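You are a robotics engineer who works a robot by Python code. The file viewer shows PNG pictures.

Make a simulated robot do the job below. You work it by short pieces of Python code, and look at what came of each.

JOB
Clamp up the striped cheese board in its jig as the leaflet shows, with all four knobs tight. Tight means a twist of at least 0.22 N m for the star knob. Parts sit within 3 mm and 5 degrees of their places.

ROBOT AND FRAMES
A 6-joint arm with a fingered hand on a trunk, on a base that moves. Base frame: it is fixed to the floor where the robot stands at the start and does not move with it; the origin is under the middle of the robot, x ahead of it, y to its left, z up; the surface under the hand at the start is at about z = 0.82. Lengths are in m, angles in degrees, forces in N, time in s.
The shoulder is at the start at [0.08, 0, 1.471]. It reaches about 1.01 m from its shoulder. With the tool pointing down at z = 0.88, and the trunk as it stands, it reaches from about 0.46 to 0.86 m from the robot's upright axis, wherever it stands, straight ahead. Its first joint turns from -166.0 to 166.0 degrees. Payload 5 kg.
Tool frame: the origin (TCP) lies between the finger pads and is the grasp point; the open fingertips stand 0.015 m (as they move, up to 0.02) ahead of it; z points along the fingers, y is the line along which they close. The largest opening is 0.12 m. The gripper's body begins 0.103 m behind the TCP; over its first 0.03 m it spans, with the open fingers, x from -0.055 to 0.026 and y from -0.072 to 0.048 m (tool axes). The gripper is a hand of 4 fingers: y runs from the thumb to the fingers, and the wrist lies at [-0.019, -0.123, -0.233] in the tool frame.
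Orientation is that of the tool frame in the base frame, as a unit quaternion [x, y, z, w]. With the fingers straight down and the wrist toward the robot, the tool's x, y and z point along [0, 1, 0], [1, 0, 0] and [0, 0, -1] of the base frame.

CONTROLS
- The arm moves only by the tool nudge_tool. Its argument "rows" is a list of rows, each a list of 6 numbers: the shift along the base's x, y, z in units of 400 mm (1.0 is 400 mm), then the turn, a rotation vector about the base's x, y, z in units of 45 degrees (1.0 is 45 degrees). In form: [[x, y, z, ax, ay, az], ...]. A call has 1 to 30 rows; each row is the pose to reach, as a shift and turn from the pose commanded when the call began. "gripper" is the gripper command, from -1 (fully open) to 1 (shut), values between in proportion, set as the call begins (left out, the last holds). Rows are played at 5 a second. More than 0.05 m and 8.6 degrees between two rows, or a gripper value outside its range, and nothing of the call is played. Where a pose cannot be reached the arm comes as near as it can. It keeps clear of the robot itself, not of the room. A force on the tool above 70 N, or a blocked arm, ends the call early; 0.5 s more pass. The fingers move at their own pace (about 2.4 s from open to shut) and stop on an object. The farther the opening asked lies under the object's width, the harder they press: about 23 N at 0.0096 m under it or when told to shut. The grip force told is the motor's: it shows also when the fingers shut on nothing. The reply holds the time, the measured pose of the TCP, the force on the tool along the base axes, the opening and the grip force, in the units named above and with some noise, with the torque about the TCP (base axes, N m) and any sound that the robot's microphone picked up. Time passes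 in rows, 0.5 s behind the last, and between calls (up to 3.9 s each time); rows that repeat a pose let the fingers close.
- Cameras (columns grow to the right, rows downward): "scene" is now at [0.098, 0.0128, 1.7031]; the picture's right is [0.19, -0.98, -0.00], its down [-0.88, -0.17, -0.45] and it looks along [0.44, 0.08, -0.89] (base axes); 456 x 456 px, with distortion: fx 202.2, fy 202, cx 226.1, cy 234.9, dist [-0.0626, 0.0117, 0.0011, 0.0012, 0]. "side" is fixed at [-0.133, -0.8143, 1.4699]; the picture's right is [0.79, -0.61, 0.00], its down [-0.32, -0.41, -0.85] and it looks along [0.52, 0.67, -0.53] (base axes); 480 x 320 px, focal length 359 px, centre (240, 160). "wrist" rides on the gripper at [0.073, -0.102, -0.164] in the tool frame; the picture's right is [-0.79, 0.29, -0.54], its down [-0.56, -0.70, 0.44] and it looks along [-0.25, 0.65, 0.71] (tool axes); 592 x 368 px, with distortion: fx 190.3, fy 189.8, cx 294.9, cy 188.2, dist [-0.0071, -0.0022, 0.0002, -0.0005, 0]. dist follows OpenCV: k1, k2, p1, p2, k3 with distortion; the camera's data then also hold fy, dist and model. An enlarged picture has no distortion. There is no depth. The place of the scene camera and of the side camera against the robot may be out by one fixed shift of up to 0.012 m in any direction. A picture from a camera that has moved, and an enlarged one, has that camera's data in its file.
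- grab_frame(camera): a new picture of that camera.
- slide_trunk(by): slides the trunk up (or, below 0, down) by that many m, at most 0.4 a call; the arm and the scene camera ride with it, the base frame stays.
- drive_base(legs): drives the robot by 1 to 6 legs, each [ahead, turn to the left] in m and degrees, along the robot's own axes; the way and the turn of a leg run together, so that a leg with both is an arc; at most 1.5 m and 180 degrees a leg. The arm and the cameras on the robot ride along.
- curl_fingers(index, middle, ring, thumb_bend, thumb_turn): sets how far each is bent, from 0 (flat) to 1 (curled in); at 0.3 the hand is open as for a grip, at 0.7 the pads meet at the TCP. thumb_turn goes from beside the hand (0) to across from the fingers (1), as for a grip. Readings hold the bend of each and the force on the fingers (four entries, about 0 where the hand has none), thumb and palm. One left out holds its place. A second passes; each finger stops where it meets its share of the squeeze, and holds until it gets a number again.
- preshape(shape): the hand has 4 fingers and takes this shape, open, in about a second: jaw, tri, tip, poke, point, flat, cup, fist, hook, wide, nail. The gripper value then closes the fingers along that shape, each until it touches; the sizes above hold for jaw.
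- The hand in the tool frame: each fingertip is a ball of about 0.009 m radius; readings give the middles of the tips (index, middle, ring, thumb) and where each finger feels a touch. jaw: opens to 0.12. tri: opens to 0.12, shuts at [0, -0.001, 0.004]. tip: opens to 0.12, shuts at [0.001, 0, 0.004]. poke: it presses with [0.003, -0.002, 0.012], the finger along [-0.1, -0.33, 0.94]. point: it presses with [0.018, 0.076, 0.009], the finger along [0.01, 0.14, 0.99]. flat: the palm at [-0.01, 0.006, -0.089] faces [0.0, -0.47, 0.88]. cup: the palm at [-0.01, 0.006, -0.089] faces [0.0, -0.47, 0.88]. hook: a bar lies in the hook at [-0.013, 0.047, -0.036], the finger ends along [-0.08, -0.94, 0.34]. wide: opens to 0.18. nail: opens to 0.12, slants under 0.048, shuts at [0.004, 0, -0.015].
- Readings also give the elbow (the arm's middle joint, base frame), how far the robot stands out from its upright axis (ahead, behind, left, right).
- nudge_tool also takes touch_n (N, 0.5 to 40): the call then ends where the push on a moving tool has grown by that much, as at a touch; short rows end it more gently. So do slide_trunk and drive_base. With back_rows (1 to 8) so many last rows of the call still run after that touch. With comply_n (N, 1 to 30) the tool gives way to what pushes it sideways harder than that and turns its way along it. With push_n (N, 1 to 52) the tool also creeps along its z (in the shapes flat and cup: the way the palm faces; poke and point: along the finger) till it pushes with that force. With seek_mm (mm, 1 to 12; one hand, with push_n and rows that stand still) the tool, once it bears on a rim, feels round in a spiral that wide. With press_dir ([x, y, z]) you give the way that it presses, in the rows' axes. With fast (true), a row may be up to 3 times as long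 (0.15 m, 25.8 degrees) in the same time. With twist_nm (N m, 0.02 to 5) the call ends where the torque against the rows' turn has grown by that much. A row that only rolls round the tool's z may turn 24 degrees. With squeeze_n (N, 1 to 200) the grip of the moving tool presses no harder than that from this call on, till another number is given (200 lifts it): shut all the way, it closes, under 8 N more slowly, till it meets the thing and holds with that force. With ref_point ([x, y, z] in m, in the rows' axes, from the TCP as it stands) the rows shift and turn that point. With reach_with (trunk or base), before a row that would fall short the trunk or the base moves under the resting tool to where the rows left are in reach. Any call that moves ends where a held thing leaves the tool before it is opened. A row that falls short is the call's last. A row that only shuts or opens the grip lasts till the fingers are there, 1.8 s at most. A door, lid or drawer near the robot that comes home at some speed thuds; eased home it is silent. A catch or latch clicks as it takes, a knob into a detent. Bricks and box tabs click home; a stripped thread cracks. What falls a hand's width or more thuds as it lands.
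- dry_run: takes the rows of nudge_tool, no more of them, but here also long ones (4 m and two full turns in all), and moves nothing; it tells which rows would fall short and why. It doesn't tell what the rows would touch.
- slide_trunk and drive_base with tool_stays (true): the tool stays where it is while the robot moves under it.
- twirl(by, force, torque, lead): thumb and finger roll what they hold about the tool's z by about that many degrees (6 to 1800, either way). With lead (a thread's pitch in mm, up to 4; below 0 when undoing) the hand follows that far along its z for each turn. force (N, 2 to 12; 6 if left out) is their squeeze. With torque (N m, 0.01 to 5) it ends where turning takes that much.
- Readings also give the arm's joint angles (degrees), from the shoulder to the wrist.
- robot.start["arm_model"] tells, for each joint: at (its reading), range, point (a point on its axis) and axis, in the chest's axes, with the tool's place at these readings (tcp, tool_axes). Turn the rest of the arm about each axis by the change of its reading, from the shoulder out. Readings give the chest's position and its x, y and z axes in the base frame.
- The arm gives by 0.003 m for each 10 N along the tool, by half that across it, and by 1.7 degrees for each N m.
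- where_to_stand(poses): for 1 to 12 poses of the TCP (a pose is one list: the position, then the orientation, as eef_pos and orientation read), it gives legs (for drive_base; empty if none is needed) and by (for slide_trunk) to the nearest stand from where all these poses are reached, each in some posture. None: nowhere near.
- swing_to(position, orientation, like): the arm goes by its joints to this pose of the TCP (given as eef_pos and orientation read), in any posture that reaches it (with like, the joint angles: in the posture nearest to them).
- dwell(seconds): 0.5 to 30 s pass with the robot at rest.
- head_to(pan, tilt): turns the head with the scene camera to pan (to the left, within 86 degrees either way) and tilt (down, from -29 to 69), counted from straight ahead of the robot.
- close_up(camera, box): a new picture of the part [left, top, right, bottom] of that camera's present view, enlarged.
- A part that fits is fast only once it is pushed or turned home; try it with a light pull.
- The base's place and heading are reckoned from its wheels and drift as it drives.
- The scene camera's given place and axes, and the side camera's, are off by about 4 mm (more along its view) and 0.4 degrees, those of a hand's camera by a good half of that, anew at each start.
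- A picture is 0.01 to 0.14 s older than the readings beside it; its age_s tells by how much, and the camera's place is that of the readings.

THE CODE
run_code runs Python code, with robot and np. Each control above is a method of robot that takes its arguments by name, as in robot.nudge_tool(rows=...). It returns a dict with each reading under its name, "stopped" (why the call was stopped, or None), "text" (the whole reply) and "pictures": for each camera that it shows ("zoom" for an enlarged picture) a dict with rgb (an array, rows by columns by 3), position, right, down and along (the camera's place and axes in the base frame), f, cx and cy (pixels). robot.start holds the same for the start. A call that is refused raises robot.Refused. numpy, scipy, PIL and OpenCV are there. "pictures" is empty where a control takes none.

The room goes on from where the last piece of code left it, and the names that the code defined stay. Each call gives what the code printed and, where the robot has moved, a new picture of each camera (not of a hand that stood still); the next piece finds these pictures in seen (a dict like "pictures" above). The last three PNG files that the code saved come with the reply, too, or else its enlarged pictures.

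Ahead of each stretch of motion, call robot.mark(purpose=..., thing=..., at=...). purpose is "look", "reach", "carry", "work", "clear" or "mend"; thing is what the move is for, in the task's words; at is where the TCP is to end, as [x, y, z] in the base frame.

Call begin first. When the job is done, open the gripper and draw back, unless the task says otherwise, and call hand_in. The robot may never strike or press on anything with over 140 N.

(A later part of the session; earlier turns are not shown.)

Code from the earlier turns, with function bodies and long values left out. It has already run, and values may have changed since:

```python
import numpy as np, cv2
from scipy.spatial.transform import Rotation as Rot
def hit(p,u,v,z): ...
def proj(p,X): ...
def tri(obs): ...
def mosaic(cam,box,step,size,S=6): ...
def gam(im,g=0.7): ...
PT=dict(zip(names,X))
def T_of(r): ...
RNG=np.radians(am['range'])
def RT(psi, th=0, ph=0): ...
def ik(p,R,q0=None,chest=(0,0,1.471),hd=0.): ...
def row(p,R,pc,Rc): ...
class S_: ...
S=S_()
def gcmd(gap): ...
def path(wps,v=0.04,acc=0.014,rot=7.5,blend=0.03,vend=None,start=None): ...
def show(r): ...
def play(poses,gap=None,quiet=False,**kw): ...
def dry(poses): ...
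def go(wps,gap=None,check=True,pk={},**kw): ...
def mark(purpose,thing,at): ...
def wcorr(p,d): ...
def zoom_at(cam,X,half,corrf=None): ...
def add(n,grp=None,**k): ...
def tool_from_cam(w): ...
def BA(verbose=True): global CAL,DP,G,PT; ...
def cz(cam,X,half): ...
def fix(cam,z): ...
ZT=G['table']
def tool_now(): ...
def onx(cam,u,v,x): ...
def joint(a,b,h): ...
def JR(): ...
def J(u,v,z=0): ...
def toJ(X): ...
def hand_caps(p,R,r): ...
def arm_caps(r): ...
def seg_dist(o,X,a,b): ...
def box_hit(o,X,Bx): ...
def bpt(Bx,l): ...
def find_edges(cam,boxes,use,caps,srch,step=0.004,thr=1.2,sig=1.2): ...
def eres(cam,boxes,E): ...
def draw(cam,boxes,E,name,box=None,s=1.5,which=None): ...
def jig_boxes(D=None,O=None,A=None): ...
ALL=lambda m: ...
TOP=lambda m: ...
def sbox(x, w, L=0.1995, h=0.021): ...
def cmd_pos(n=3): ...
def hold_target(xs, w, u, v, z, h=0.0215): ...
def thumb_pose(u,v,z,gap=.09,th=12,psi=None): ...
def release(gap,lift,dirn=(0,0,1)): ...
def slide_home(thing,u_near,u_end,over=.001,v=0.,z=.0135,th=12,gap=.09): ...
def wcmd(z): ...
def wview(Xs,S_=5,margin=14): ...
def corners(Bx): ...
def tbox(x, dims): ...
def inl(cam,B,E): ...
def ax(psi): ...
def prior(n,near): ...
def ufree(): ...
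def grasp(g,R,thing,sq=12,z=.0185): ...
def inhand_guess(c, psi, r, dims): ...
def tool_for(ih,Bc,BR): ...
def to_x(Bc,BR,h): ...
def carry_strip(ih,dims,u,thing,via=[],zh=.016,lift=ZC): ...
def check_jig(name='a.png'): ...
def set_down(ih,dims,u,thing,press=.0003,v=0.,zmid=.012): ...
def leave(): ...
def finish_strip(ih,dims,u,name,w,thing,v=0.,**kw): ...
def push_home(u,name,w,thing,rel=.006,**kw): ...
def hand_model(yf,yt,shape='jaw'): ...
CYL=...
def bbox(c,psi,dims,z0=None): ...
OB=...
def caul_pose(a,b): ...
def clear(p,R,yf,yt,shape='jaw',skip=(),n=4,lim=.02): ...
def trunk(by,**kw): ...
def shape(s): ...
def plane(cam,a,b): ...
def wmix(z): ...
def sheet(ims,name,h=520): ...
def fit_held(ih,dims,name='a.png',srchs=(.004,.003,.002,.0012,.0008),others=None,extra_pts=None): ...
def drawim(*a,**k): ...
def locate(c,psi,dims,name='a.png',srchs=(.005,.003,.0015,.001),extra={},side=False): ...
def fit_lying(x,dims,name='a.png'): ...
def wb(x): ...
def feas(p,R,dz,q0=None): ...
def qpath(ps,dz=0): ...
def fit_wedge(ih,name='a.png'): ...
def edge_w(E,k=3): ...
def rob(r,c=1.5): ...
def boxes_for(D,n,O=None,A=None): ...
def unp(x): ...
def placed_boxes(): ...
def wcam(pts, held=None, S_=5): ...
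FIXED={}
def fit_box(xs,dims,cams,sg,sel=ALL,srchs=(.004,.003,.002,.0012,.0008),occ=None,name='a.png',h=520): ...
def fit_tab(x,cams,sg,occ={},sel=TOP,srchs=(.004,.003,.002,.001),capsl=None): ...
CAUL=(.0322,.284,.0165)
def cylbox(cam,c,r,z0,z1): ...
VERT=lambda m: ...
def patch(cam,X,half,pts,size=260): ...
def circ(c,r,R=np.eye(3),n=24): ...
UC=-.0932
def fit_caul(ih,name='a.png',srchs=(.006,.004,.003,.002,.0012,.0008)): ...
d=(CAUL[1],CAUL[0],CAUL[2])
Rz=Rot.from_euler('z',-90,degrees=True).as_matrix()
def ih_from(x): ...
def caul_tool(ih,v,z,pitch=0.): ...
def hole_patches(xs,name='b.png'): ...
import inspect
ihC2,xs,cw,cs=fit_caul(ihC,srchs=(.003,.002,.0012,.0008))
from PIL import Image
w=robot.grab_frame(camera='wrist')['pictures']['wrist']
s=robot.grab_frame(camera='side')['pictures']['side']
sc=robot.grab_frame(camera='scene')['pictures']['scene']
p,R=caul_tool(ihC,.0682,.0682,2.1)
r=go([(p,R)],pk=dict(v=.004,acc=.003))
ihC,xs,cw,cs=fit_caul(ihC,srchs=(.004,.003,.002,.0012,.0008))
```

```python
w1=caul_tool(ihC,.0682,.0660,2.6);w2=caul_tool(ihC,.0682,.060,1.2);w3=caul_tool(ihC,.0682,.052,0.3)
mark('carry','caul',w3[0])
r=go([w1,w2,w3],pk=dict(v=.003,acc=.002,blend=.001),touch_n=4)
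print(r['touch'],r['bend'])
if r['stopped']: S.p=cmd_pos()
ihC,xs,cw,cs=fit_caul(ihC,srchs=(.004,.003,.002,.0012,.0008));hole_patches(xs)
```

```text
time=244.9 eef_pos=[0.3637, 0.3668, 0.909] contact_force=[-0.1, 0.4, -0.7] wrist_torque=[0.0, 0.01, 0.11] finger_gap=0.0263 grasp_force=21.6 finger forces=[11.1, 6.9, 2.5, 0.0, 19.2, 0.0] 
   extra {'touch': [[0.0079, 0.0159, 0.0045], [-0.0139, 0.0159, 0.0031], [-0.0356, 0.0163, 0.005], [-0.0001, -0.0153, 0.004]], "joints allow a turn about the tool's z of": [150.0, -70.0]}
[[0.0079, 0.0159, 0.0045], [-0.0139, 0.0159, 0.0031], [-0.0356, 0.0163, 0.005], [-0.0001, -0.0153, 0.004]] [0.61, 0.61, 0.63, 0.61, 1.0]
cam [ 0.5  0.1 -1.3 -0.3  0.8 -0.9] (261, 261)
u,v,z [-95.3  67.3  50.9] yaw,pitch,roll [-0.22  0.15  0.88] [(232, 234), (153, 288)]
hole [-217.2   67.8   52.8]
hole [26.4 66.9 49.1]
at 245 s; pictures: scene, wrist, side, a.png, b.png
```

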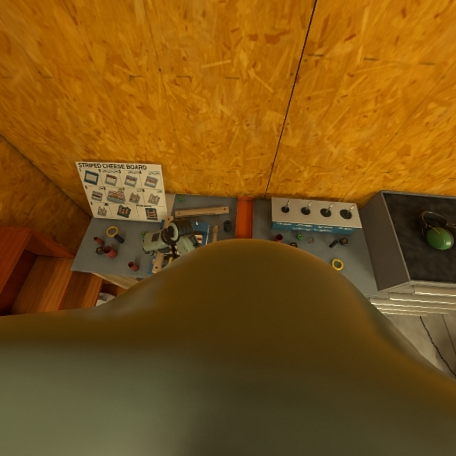

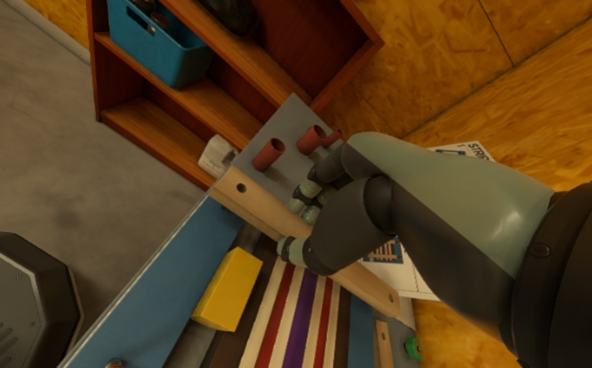

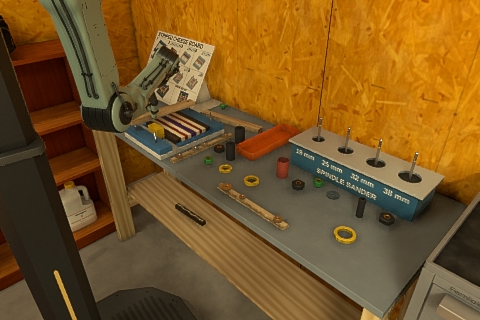

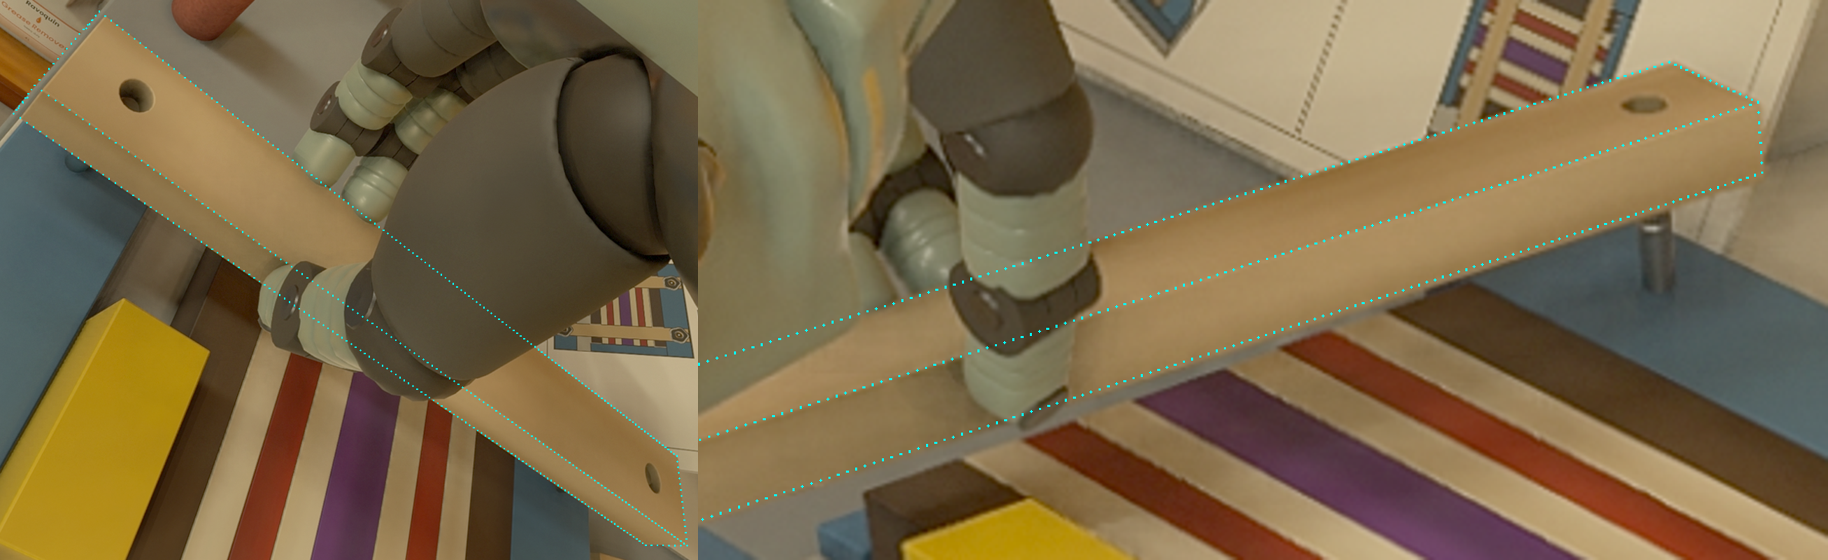

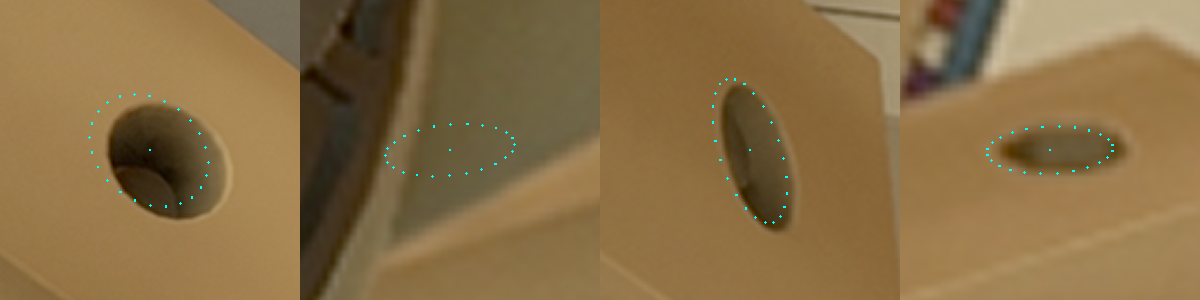

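```python
Bx=sbox([-.0952,.0677,.0205,0,0,np.radians(0.1)],*d);p,R=tool_for(ihC,Bx[0],Bx[1]@Rz.T)
print((p-S.p)*1000)
mark('carry','caul',p)
r=go([(p,R)],pk=dict(v=.005,acc=.003,vend=.0015),touch_n=4)
print(r['touch'],r['bend'])
if r['stopped']: S.p=cmd_pos()
print(toJ(S.p+S.R@ihC[0])*1000-[0,0,8.25])
ihC,xs,cw,cs=fit_caul((ihC[0]+[-.002,0,0],ihC[1]),srchs=(.002,.0012,.0008));hole_patches(xs)
```

```text
[ -0.0955   0.2103 -31.1529]
time=247.5 eef_pos=[0.363, 0.3676, 0.88] contact_force=[-0.1, 0.0, 0.7] wrist_torque=[-0.05, -0.02, 0.09] finger_gap=0.0262 grasp_force=21.8 finger forces=[11.3, 7.1, 2.5, 0.0, 19.4, 0.0] STOP:stopped in row 8: the force on the tool changed by as much as was asked; the commanded pose now lies on the row's line, as far along as the tool got
   extra {'touch': [[0.0082, 0.0158, 0.0045], [-0.0143, 0.0157, 0.0041], [-0.0349, 0.0159, 0.0053], [-0.0004, -0.0161, 0.0044]], "joints allow a turn about the tool's z of": [170.0, -90.0], 'stopped in row 8': "the force on the tool changed by as much as was asked; the commanded pose now lies on the row's line, as far along as the tool got"}
[[0.0082, 0.0158, 0.0045], [-0.0143, 0.0157, 0.0041], [-0.0349, 0.0159, 0.0053], [-0.0004, -0.0161, 0.0044]] [0.61, 0.61, 0.63, 0.61, 1.0]
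[-95.2022  68.2446  21.2395]
cam [ 0.5 -0.2 -0.9 -0.4 -0.3 -1.2] (226, 226)
u,v,z [-94.6  68.1  23. ] yaw,pitch,roll [-0.31  0.38  0.04] [(219, 221), (197, 333)]
hole [-216.4   68.8   23.1]
hole [27.2 67.5 22.9]
at 248 s; pictures: scene, wrist, side, a.png, b.png
```

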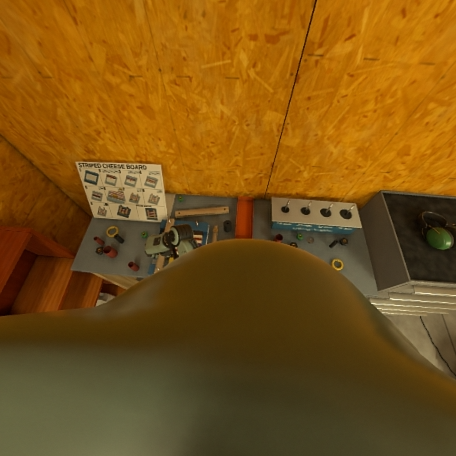

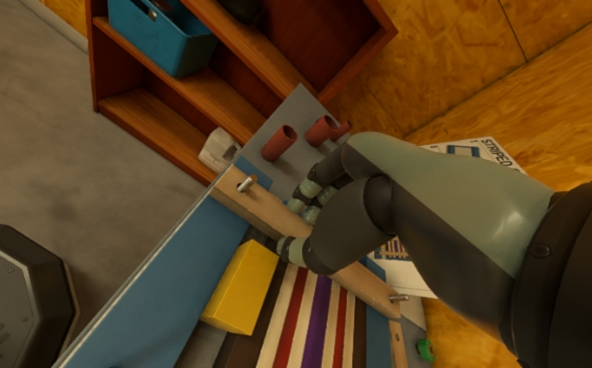

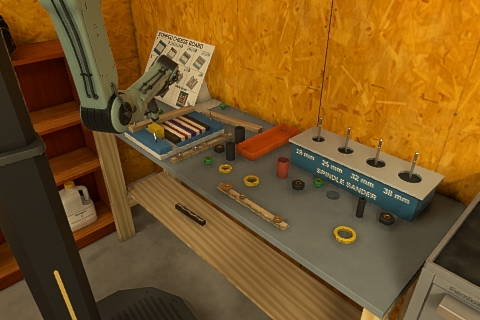

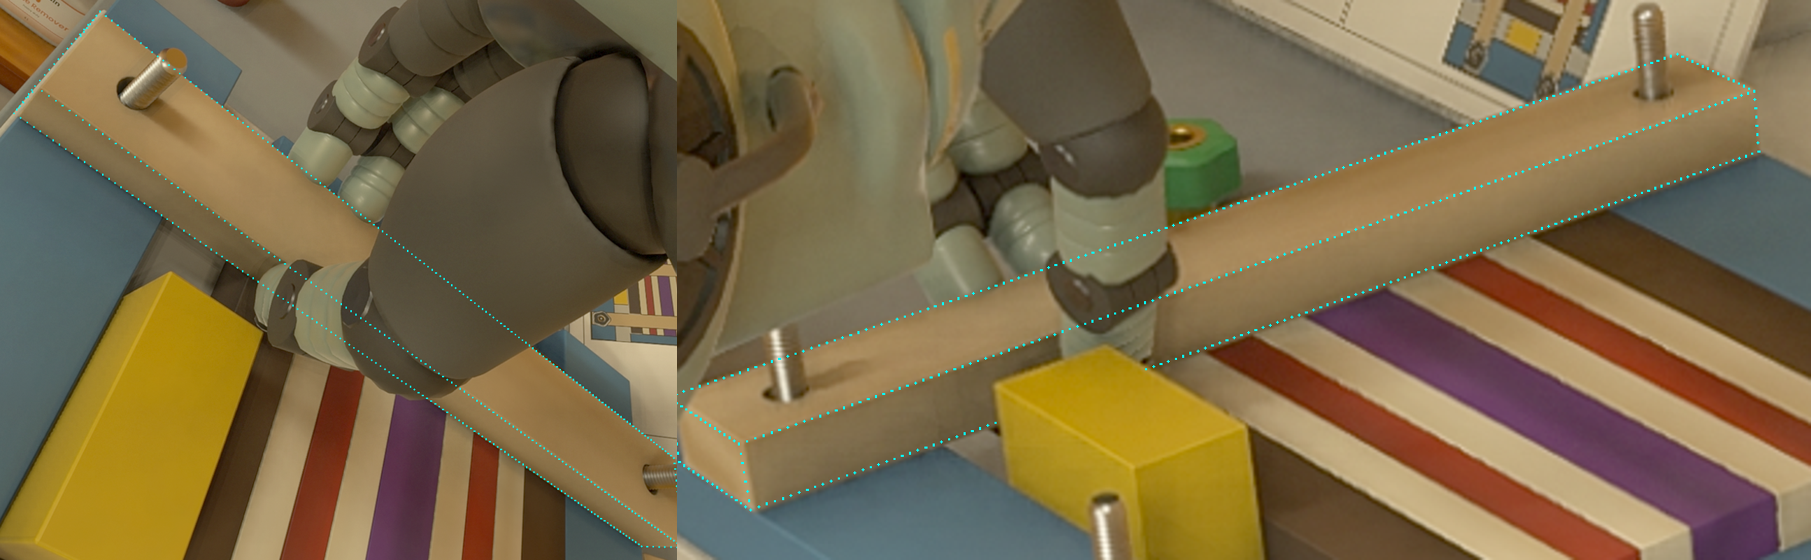

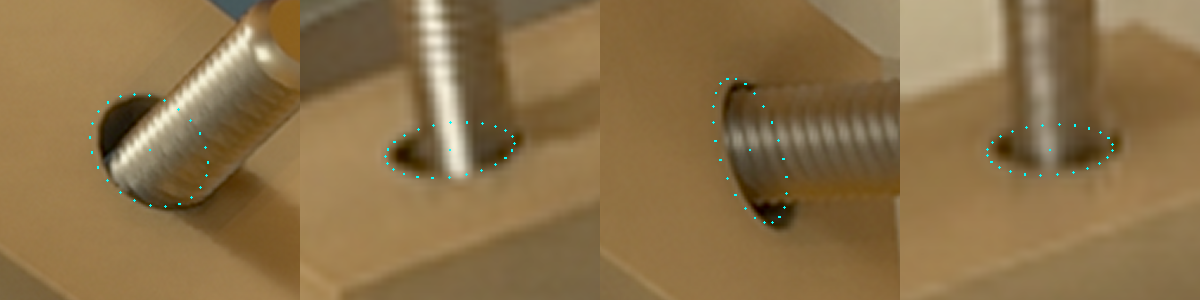

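```python
c,Rw,h=FIXED['wedge'];print(toJ(c)*1000,np.array(h)*1000,(JR().T@Rw).round(2))
t=np.array(S.r['fingertips']);print([(toJ(S.p+S.R@x)*1000).round(1) for x in t])
print({k:(np.round(v[0],3),v[1],v[2]) for k,v in CYL.items()})
print({k:(np.round(v[0],3),np.round(v[2],3)) for k,v in OB.items()})
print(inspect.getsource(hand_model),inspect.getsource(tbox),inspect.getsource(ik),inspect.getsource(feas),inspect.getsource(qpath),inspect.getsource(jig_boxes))
print(CAUL,d)
c1=np.array([.6535,.2547,ZT]);Rg=RT(16.2,0,4)
print(clear([c1[0],c1[1],ZT+.0175],Rg,.033,-.033,'jaw',skip=('C1',)))
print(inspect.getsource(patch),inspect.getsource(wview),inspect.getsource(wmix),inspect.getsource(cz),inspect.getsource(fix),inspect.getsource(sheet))
```

```text
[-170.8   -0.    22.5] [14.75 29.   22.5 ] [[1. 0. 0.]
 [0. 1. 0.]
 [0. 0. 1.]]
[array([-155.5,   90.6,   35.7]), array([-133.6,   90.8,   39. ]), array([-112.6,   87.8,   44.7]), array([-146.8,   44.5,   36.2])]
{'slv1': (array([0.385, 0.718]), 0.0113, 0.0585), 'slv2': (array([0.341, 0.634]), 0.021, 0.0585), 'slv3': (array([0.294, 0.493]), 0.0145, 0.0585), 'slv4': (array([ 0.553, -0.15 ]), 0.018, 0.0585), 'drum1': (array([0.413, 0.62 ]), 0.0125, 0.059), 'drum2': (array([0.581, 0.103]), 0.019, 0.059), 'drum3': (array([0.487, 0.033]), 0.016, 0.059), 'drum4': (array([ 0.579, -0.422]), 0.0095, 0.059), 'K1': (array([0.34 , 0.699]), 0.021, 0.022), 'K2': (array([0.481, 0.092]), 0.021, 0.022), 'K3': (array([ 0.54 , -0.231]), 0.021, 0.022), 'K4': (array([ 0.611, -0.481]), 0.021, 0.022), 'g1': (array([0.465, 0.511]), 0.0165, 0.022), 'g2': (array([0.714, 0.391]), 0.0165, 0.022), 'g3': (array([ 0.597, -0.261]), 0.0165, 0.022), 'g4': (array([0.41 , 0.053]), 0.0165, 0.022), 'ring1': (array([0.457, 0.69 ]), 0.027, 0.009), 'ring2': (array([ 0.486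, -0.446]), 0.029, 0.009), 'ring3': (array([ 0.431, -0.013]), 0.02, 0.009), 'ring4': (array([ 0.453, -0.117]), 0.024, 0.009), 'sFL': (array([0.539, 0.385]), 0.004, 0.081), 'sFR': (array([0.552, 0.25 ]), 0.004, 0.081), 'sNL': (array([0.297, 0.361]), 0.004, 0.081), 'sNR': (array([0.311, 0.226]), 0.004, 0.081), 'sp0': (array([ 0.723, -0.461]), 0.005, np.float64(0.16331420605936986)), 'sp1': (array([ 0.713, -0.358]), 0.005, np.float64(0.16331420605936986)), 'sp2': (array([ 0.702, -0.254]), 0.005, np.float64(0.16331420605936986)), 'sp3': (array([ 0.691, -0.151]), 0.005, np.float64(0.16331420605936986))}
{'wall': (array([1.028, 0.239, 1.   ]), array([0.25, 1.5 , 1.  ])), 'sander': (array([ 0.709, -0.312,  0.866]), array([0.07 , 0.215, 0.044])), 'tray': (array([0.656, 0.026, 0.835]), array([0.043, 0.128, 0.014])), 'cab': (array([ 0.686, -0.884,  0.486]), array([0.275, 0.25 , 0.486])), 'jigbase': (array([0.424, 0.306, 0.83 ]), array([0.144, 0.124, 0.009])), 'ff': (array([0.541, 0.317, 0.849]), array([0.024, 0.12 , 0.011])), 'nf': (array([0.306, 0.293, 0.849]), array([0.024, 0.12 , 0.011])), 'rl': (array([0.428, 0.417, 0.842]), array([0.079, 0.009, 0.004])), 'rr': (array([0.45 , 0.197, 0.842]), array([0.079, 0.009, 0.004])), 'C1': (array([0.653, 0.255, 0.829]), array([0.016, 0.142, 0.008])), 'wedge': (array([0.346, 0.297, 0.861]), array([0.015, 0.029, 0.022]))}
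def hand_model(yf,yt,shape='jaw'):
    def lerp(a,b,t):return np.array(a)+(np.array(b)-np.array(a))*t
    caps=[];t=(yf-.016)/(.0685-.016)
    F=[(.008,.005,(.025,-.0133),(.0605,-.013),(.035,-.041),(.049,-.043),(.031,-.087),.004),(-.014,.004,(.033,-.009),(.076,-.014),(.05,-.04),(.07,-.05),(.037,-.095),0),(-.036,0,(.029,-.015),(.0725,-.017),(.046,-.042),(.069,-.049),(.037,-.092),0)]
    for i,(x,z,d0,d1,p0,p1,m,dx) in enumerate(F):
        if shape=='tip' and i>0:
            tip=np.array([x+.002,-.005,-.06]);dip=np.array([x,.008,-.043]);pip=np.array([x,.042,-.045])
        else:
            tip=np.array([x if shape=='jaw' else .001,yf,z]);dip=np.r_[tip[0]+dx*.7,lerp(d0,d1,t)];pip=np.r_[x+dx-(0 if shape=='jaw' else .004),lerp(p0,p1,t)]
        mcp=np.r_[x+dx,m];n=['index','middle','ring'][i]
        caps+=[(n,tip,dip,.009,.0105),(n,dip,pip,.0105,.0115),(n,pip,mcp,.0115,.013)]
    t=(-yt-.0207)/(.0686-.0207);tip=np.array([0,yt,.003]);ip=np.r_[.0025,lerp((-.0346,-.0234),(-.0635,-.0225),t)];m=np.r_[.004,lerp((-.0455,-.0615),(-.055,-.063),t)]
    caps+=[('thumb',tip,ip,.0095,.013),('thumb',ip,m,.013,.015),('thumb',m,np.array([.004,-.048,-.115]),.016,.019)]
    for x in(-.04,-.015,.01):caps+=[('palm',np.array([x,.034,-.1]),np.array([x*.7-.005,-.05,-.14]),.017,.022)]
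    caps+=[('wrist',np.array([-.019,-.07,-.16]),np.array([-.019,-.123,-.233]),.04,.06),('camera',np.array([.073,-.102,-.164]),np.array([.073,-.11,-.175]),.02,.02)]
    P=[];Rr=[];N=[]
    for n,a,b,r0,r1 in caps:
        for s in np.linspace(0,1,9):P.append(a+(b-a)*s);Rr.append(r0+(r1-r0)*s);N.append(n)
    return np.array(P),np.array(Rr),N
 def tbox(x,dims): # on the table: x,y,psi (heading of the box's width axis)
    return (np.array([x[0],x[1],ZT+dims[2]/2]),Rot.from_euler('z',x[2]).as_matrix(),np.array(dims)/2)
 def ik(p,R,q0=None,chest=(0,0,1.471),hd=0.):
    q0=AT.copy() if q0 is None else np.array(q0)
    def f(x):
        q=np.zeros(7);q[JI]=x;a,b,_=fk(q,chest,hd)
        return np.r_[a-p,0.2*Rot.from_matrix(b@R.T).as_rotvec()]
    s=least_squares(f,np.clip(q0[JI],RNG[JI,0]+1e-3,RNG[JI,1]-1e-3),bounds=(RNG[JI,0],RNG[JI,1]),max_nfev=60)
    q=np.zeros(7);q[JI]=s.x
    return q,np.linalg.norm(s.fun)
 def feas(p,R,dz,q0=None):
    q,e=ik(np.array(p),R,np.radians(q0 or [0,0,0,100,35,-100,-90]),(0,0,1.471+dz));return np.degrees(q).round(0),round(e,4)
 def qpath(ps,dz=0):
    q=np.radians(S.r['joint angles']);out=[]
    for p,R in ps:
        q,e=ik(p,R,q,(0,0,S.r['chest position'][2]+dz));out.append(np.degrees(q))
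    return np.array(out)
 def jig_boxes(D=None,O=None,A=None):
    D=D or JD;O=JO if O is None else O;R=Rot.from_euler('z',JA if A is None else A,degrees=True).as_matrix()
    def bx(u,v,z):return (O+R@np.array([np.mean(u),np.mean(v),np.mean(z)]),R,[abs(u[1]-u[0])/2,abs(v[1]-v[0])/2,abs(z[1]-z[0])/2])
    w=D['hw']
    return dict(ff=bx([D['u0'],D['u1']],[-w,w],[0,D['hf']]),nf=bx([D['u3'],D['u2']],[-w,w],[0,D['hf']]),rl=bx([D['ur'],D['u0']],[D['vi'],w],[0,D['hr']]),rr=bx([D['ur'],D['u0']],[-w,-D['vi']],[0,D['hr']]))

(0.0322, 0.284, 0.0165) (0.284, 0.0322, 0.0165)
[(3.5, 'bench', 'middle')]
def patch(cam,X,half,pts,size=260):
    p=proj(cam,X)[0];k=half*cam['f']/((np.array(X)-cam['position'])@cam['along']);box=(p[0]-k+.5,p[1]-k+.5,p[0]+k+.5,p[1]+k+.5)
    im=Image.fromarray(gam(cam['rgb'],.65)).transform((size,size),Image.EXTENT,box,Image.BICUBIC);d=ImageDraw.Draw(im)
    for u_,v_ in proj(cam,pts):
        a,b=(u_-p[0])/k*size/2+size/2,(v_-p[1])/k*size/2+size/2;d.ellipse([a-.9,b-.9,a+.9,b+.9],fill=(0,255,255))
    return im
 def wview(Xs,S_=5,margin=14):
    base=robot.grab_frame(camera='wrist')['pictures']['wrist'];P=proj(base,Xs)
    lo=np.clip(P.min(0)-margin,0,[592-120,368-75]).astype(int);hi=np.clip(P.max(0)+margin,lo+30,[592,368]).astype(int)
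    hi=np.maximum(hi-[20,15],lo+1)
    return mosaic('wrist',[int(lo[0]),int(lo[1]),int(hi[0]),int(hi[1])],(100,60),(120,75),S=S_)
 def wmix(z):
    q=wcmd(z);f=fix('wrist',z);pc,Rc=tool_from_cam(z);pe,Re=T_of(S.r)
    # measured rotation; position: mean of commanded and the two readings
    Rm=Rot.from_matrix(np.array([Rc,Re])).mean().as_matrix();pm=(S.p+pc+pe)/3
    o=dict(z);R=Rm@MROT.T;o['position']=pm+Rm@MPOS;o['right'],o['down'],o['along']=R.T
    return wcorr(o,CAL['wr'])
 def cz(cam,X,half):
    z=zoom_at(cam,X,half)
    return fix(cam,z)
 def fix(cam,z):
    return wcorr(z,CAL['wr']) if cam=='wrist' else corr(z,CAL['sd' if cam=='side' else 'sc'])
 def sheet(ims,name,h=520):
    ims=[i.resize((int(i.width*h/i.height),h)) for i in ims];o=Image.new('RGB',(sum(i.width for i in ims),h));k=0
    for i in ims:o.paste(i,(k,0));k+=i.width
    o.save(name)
at 248 s; pictures: none, as the robot has not moved
```

```python
print(np.degrees(RNG).round(0))
for ph in(3,6):
  for dz in(.04,.085):
    print(ph,dz,feas(J(UC+.004,-.0678,.095),RT(95.77,0,ph),dz),feas(J(UC+.004,-.0678,.04),RT(95.77,0,ph),dz),feas([.6535,.2547,ZT+.017],RT(16.2,0,ph),dz),feas([.6535,.2547,.94],RT(16.2,0,ph),dz))
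```

```text
[[-164.  164.]
 [ -66.  124.]
 [   0.    0.]
 [   2.  147.]
 [-164.  164.]
 [-115.  115.]
 [-172.  172.]]
3 0.04 (array([-17.,   6.,   0., 100.,  37., -99., -70.]), np.float64(0.0)) (array([-17.,   5.,   0.,  92.,  37., -91., -76.]), np.float64(0.0)) (array([-22.,  19.,   0.,  67.,  -2., -48.,   8.]), np.float64(0.0)) (array([-22.,  18.,   0.,  85.,  -1., -66.,   7.]), np.float64(0.0))
3 0.085 (array([-17.,   5.,   0.,  93.,  37., -93., -75.]), np.float64(0.0)) (array([-17.,   5.,   0.,  84.,  37., -85., -80.]), np.float64(0.0)) (array([-22.,  21.,   0.,  55.,  -2., -39.,   8.]), np.float64(0.0)) (array([-22.,  18.,   0.,  78.,  -1., -58.,   7.]), np.float64(0.0))
6 0.04 (array([ -16.,    7.,    0.,   98.,   38., -100.,  -69.]), np.float64(0.0)) (array([-16.,   7.,   0.,  89.,  37., -93., -74.]), np.float64(0.0)) (array([-21.,  18.,   0.,  66.,   3., -48.,   6.]), np.float64(0.0)) (array([-21.,  18.,   0.,  85.,   2., -65.,   6.]), np.float64(0.0))
6 0.085 (array([-16.,   7.,   0.,  91.,  38., -94., -73.]), np.float64(0.0)) (array([-16.,   7.,   0.,  81.,  37., -87., -79.]), np.float64(0.0)) (array([-21.,  21.,   0.,  55.,   3., -38.,   5.]), np.float64(0.0)) (array([-21.,  17.,   0.,  78.,   2., -58.,   6.]), np.float64(0.0))
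at 248 s; pictures: none, as the robot has not moved
```

```python
FIXED['caulL']=sbox([UC-.0005,.0682,.0218,0,0,0],*d);OB['caulL']=FIXED['caulL']
vdir=JR()[:,1]
p1=S.p+vdir*.0012+[0,0,.0003];p2=S.p+vdir*.002+[0,0,.03]
mark('clear','caul',p2)
r=play([(p1,S.R)]+path([(p2,)],v=.015,acc=.008,vend=.015,start=(p1,S.R)),gap=.037)
xg,yg=ax(16.2);Rg=RT(16.2,0,6);g=c1+xg*.005
pre=np.array([g[0],g[1],ZT+.062])
mark('reach','caul',pre)
r=go([([.37,.367,.945],S.R),([g[0]-.01,g[1]+.003,.942],Rg),(pre,Rg)],gap=.052,pk=dict(blend=.03))
c1,psi1=locate(c1,16.2,CAUL)
```

```text
time=248.7 eef_pos=[0.3637, 0.3677, 0.9081] contact_force=[0.1, 1.1, 0.0] wrist_torque=[-0.02, -0.01, 0.02] finger_gap=0.0355 grasp_force=0.1 finger forces=[0.0, 0.1, 0.0, 0.1, 0.0, 0.0] 
   extra {"joints allow a turn about the tool's z of": [160.0, -80.0]}
time=252.2 eef_pos=[0.6514, 0.2582, 0.882] contact_force=[-0.1, 1.2, 0.1] wrist_torque=[-0.01, 0.05, -0.05] finger_gap=0.0506 grasp_force=0.1 finger forces=[0.1, 0.1, 0.0, 0.0, 0.0, 0.1] 
   extra {"joints allow a turn about the tool's z of": [90.0, -80.0]}
located [0.6538 0.2545] 16.33 shift mm [ 0.3 -0.2] inliers (166, 170)
at 252 s; pictures: scene, wrist, side, a.png
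```

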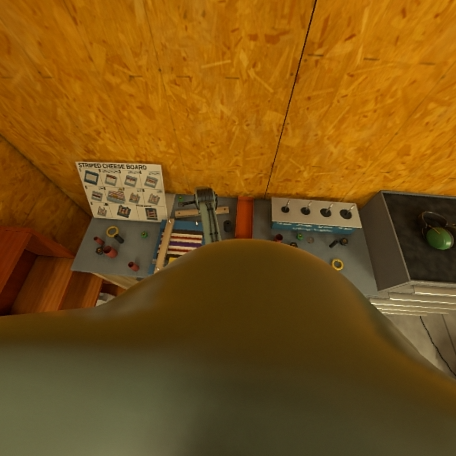

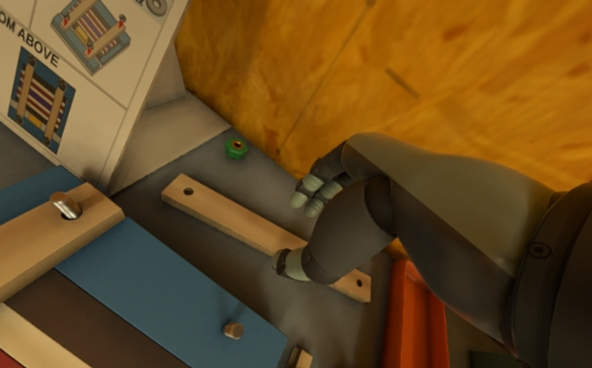

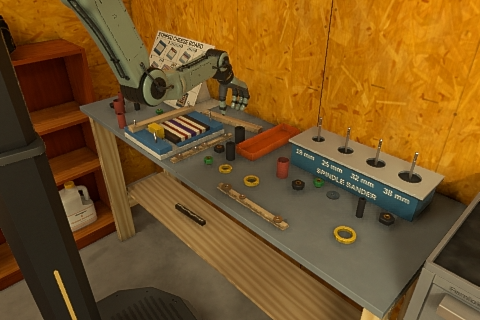

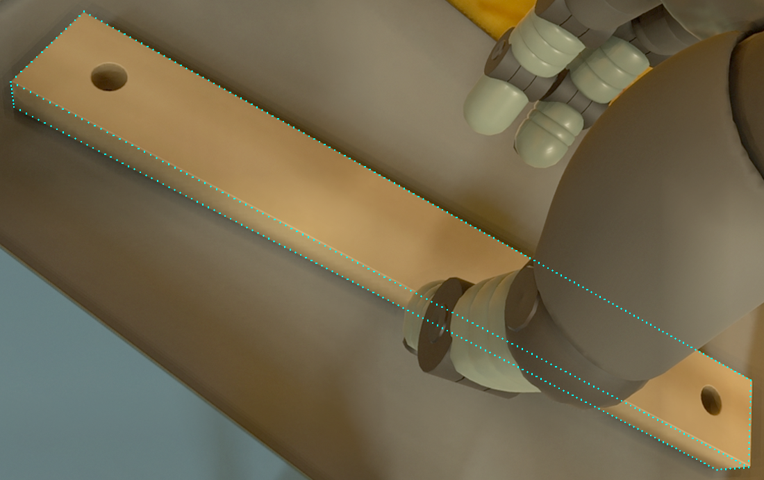

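```python
xg,yg=ax(psi1);Rg=RT(psi1,0,6);g=c1+xg*.005
r=grasp(g,Rg,'caul',sq=22,z=.0172)
print(r['text'])
ihC=inhand_guess(c1,psi1,r,CAUL);print(ihC)
```

```text
time=253.5 eef_pos=[0.6523, 0.2595, 0.8374] contact_force=[-0.3, 0.2, 0.1] wrist_torque=[-0.01, 0.02, 0.01] finger_gap=0.0506 grasp_force=0.1 finger forces=[0.1, 0.0, 0.0, 0.0, 0.0, 0.0] 
   extra {"joints allow a turn about the tool's z of": [80.0, -60.0]}
time=255.4 eef_pos=[0.6524, 0.2596, 0.8376] contact_force=[-0.7, 0.1, -1.1] wrist_torque=[0.0, -0.01, -0.01] finger_gap=0.0248 grasp_force=22.6 finger forces=[12.4, 5.8, 2.7, 0.0, 20.7, 0.1] 
   extra {'mean force': [-0.01, -0.28, 0.07], 'touch': [[0.0071, 0.0154, 0.0046], [-0.0138, 0.0143, 0.005], [-0.035, 0.0129, 0.0003], [0.0014, -0.0171, 0.003]], "joints allow a turn about the tool's z of": [80.0, -60.0]}
time: 255.4
eef_pos: [0.6524, 0.2596, 0.8376]
orientation: [0.6, 0.798, 0.033, -0.039]
contact_force: [-0.7, 0.1, -1.1]
mean force: [-0.01, -0.28, 0.07]
wrist_torque: [0.0, -0.01, -0.01]
finger_gap: 0.0248
grasp_force: 22.6
shape: jaw
bend: [0.62, 0.62, 0.63, 0.61, 1.0]
finger forces: [12.4, 5.8, 2.7, 0.0, 20.7, 0.1]
fingertips: [[0.0079, 0.021, 0.0047], [-0.0151, 0.0209, 0.0054], [-0.0355, 0.02, 0.0016], [0.0009, -0.0235, 0.0032]]
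touch: [[0.0071, 0.0154, 0.0046], [-0.0138, 0.0143, 0.005], [-0.035, 0.0129, 0.0003], [0.0014, -0.0171, 0.003]]
joint angles: [-21.5, 18.3, 0.0, 66.6, 1.8, -47.3, 6.6]
elbow: [0.2314, 0.0627, 1.1373]
joints allow a turn about the tool's z of: [80.0, -60.0]
trunk travel left (down, up): [-0.79, 0.05]
robot x, y, heading: [0.0015, -0.0003, 0.1]
stands out: [0.725, 0.296, 0.338, 0.338]
chest position: [-0.0008, -0.0006, 1.5104]
chest axes: [[1.0, 0.0, -0.0001], [0.0, 1.0, -0.0001], [0.0001, 0.0001, 1.0]]
head pan, tilt: [10.8, 63.1]
(array([-0.0059, -0.0014,  0.0084]), array([[-0.0593,  0.9928,  0.1043],
       [ 0.9982,  0.059 ,  0.0062],
       [-0.    ,  0.1045, -0.9945]]))
at 255 s; pictures: scene, wrist, side
```

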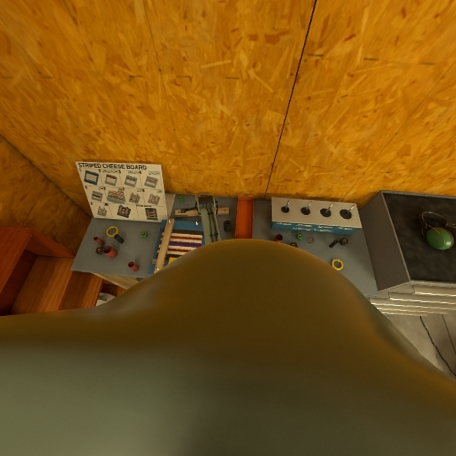

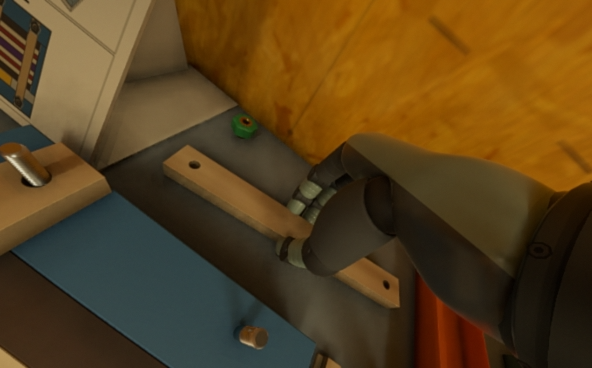

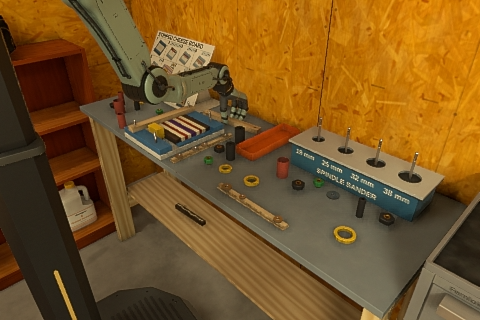

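```python
c1b,psi1b=locate(c1,psi1+1,CAUL)
Bx=tbox([c1b[0],c1b[1],np.radians(psi1b)],CAUL);ihC=(S.R.T@(Bx[0]-S.p),S.R.T@Bx[1]);print(ihC)
w=fix('wrist',robot.grab_frame(camera='wrist')['pictures']['wrist'])
Image.fromarray(gam(w['rgb'],.6)).resize((1776,1104),Image.BICUBIC).save('b.png')
for px in[(95,168),(190,66),(238,105),(130,85),(105,168)]: print(px,hit(w,*px,ZT).round(3))
print([k for k in PT])
```

```text
located [0.6556 0.2561] 18.34 shift mm [1.8 1.5] inliers (37, 65)
(array([-0.0049,  0.0022,  0.0085]), array([[ 0.0348,  0.9939,  0.1045],
       [ 0.9994, -0.0349,  0.    ],
       [ 0.0037,  0.1045, -0.9945]]))
(95, 168) [0.569 0.422 0.821]
(190, 66) [0.742 0.525 0.821]
(238, 105) [0.752 0.437 0.821]
(130, 85) [0.65  0.506 0.821]
(105, 168) [0.574 0.418 0.821]
['ffBL', 'ffFL', 'ffFR', 'ffBR', 'nfFL', 'nfBL', 'nfFR', 'nfBR', 'railLo', 'railLi', 'railLfi', 'railRfi', 'railRi', 'railRo', 'floorL', 'floorFR', 'floorBR', 'baseFR', 'baseBR', 'sFLb', 'sFRb', 'sNLb', 'sNRb', 'sFL', 'sFR', 'sNL', 'sNR', 'w4', 'w3', 'w2', 'w1', 'tabFL', 'tabFR', 'P_fl', 'P_fr', 'P_nl', 'P_nr', 'P_nrb', 'M1_fl', 'M1_fr', 'M1_frb', 'M1_nl', 'M1_nr', 'M2_fl', 'M2_fr', 'M2_nl', 'M2_nr', 'M2_nrb', 'M3_fl', 'M3_fr', 'M3_nl', 'M3_nr', 'g1', 'K1', 'drum1', 'slv1', 'slv2', 'slv3', 'slv4', 'ring1', 'ring2', 'ring3', 'ring4', 'K3', 'K4', 'K2', 'g3', 'g2', 'g4', 'bigw', 'drum4', 'drum2', 'drum3', 'R1_bl', 'R1_fl', 'R1_br', 'R1_fr', 'R1_frb', 'R1_flb', 'R2_fl', 'R2_fr', 'R2_nl', 'R2_nr', 'R2_nlb', 'R2_nrb', 'D2_br', 'D2_fr', 'D2_frb', 'D2_bl', 'D2_fl', 'D1_br', 'D1_fr', 'D1_bl', 'D1_fl', 'M4_bl', 'M4_fl', 'M4_br', 'M4_fr', 'C1_hl', 'C1_hr', 'C1_br', 'C1_fr', 'C1_frb', 'C1_bl', 'C1_fl', 'C2_hf', 'C2_hn', 'C2_fl', 'C2_fr', 'C2_nl', 'C2_nr', 'C2_nrb', 'SS_fr', 'SS_br', 'SS_bl', 'SS_fl', 'D1n_bl', 'D1n_fl',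 'D1n_br', 'D1n_fr', 'D1n_flb', 'sw1', 'sw2', 'sw3']
at 255 s; pictures: a.png, b.png
```

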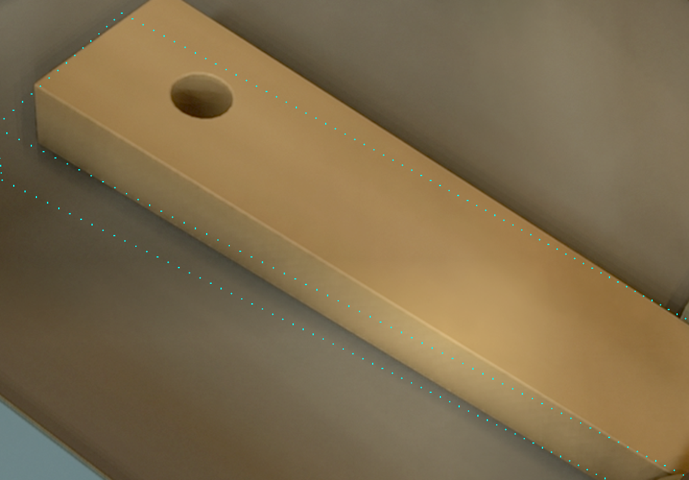

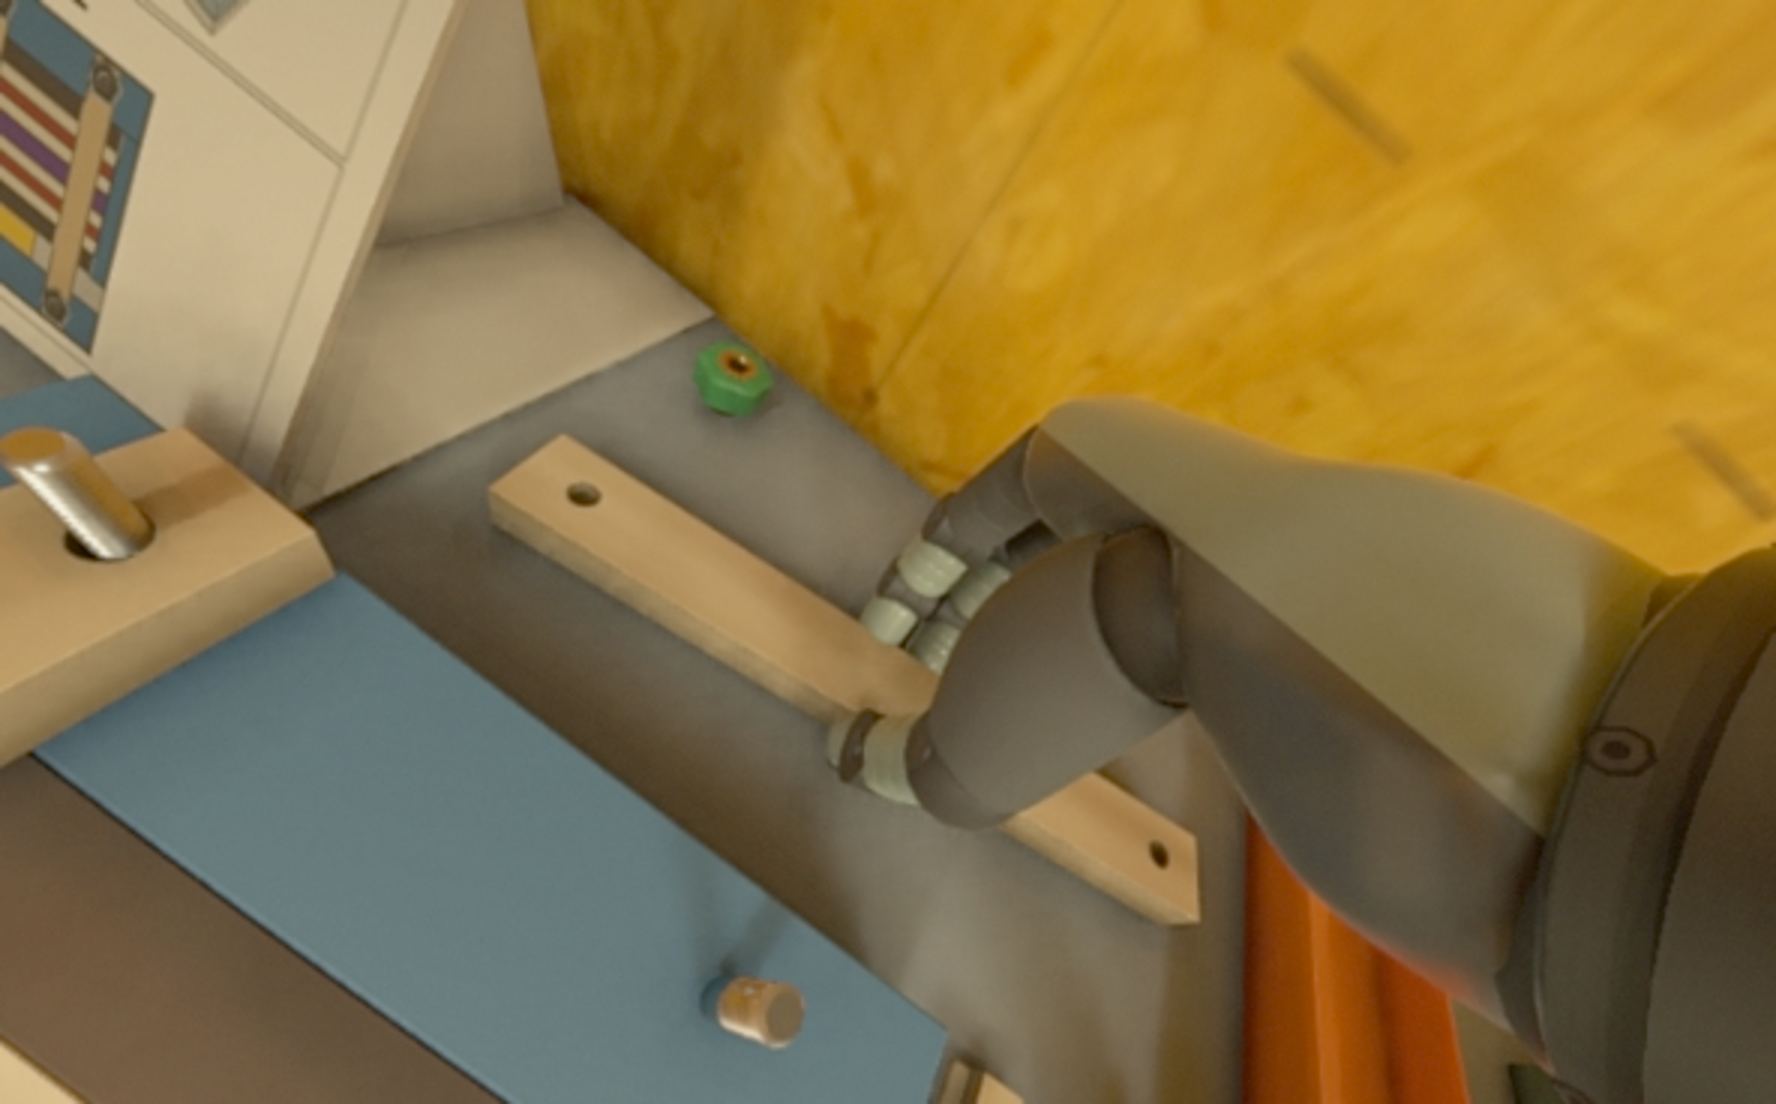

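```python
c1b,psi1b=locate(c1,psi1-2.5,CAUL)
Bx=tbox([c1b[0],c1b[1],np.radians(psi1b)],CAUL);ihC=(S.R.T@(Bx[0]-S.p),S.R.T@Bx[1]);print(ihC)
p,R=caul_tool(ihC,-.0678,.071,0);print(p,R.round(3))
```

```text
located [0.6535 0.2553] 13.49 shift mm [-0.3  0.8] inliers (150, 150)
(array([-0.005 , -0.0001,  0.0085]), array([[-0.0494,  0.9933,  0.1045],
       [ 0.9988,  0.0497,  0.    ],
       [-0.0052,  0.1044, -0.9945]]))
[0.4264 0.2372 0.9266] [[-0.983 -0.15  -0.103]
 [-0.149  0.989 -0.016]
 [ 0.105  0.    -0.995]]
at 255 s; pictures: a.png
```

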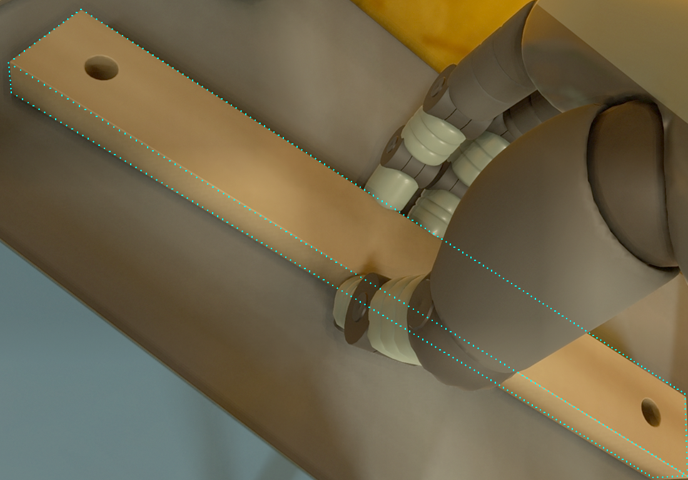

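```python
OB.pop('C1',None)
mark('carry','caul',p)
wps=[([.6525,.257,.885],S.R),([.645,.245,.94],S.R),([p[0]+.004,p[1],.94],R),(p,R)]
ps=path(wps,v=.034,acc=.010,rot=6.5,blend=.025,vend=.005)
mx=[];
for p_,R_ in ps:
    cc=corners((p_+R_@ihC[0],R_@ihC[1],np.array(CAUL)/2));mx.append([cc[:,1].max(),cc[:,0].max(),cc[:,2].min(),p_[0]])
print(np.array(mx).round(3).T)
assert 'every row' in dry(ps)
r=play(ps)
print(r['touch'])
ihC,xs,cw,cs=fit_caul(ihC);hole_patches(xs)
```

```text
[[0.397 0.396 0.392 0.386 0.381 0.377 0.371 0.364 0.356 0.346 0.335 0.322 0.309 0.295 0.28  0.267 0.256 0.26  0.266 0.268 0.268]
 [0.702 0.702 0.701 0.697 0.694 0.692 0.689 0.685 0.68  0.674 0.667 0.657 0.647 0.634 0.62  0.606 0.594 0.585 0.578 0.575 0.573]
 [0.831 0.85  0.878 0.908 0.922 0.923 0.923 0.923 0.923 0.923 0.923 0.923 0.923 0.923 0.923 0.923 0.923 0.921 0.919 0.914 0.909]
 [0.652 0.652 0.651 0.646 0.635 0.619 0.603 0.587 0.571 0.554 0.538 0.522 0.506 0.49  0.473 0.459 0.447 0.438 0.431 0.428 0.426]]
time=259.9 eef_pos=[0.4256, 0.2373, 0.9262] contact_force=[0.2, 0.3, -0.3] wrist_torque=[0.01, -0.02, 0.0] finger_gap=0.0245 grasp_force=21.8 finger forces=[12.3, 5.8, 3.3, 0.0, 21.3, 0.1] 
   extra {'touch': [[0.0077, 0.0152, 0.0041], [-0.0135, 0.0136, 0.0053], [-0.0349, 0.013, -0.0005], [0.0006, -0.0168, 0.0022]], "joints allow a turn about the tool's z of": [150.0, -30.0]}
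[[0.0077, 0.0152, 0.0041], [-0.0135, 0.0136, 0.0053], [-0.0349, 0.013, -0.0005], [0.0006, -0.0168, 0.0022]]
cam [ 1.  -1.2 -0.1  0.6  0.8  0.3] (222, 255)
u,v,z [-91.5 -69.3  71.1] yaw,pitch,roll [ 0.28 -1.42  0.63] [(243, 244), (211, 404)]
hole [-213.4  -70.1   72.4]
hole [ 30.2 -68.9  69.7]
at 260 s; pictures: scene, wrist, side, a.png, b.png
```

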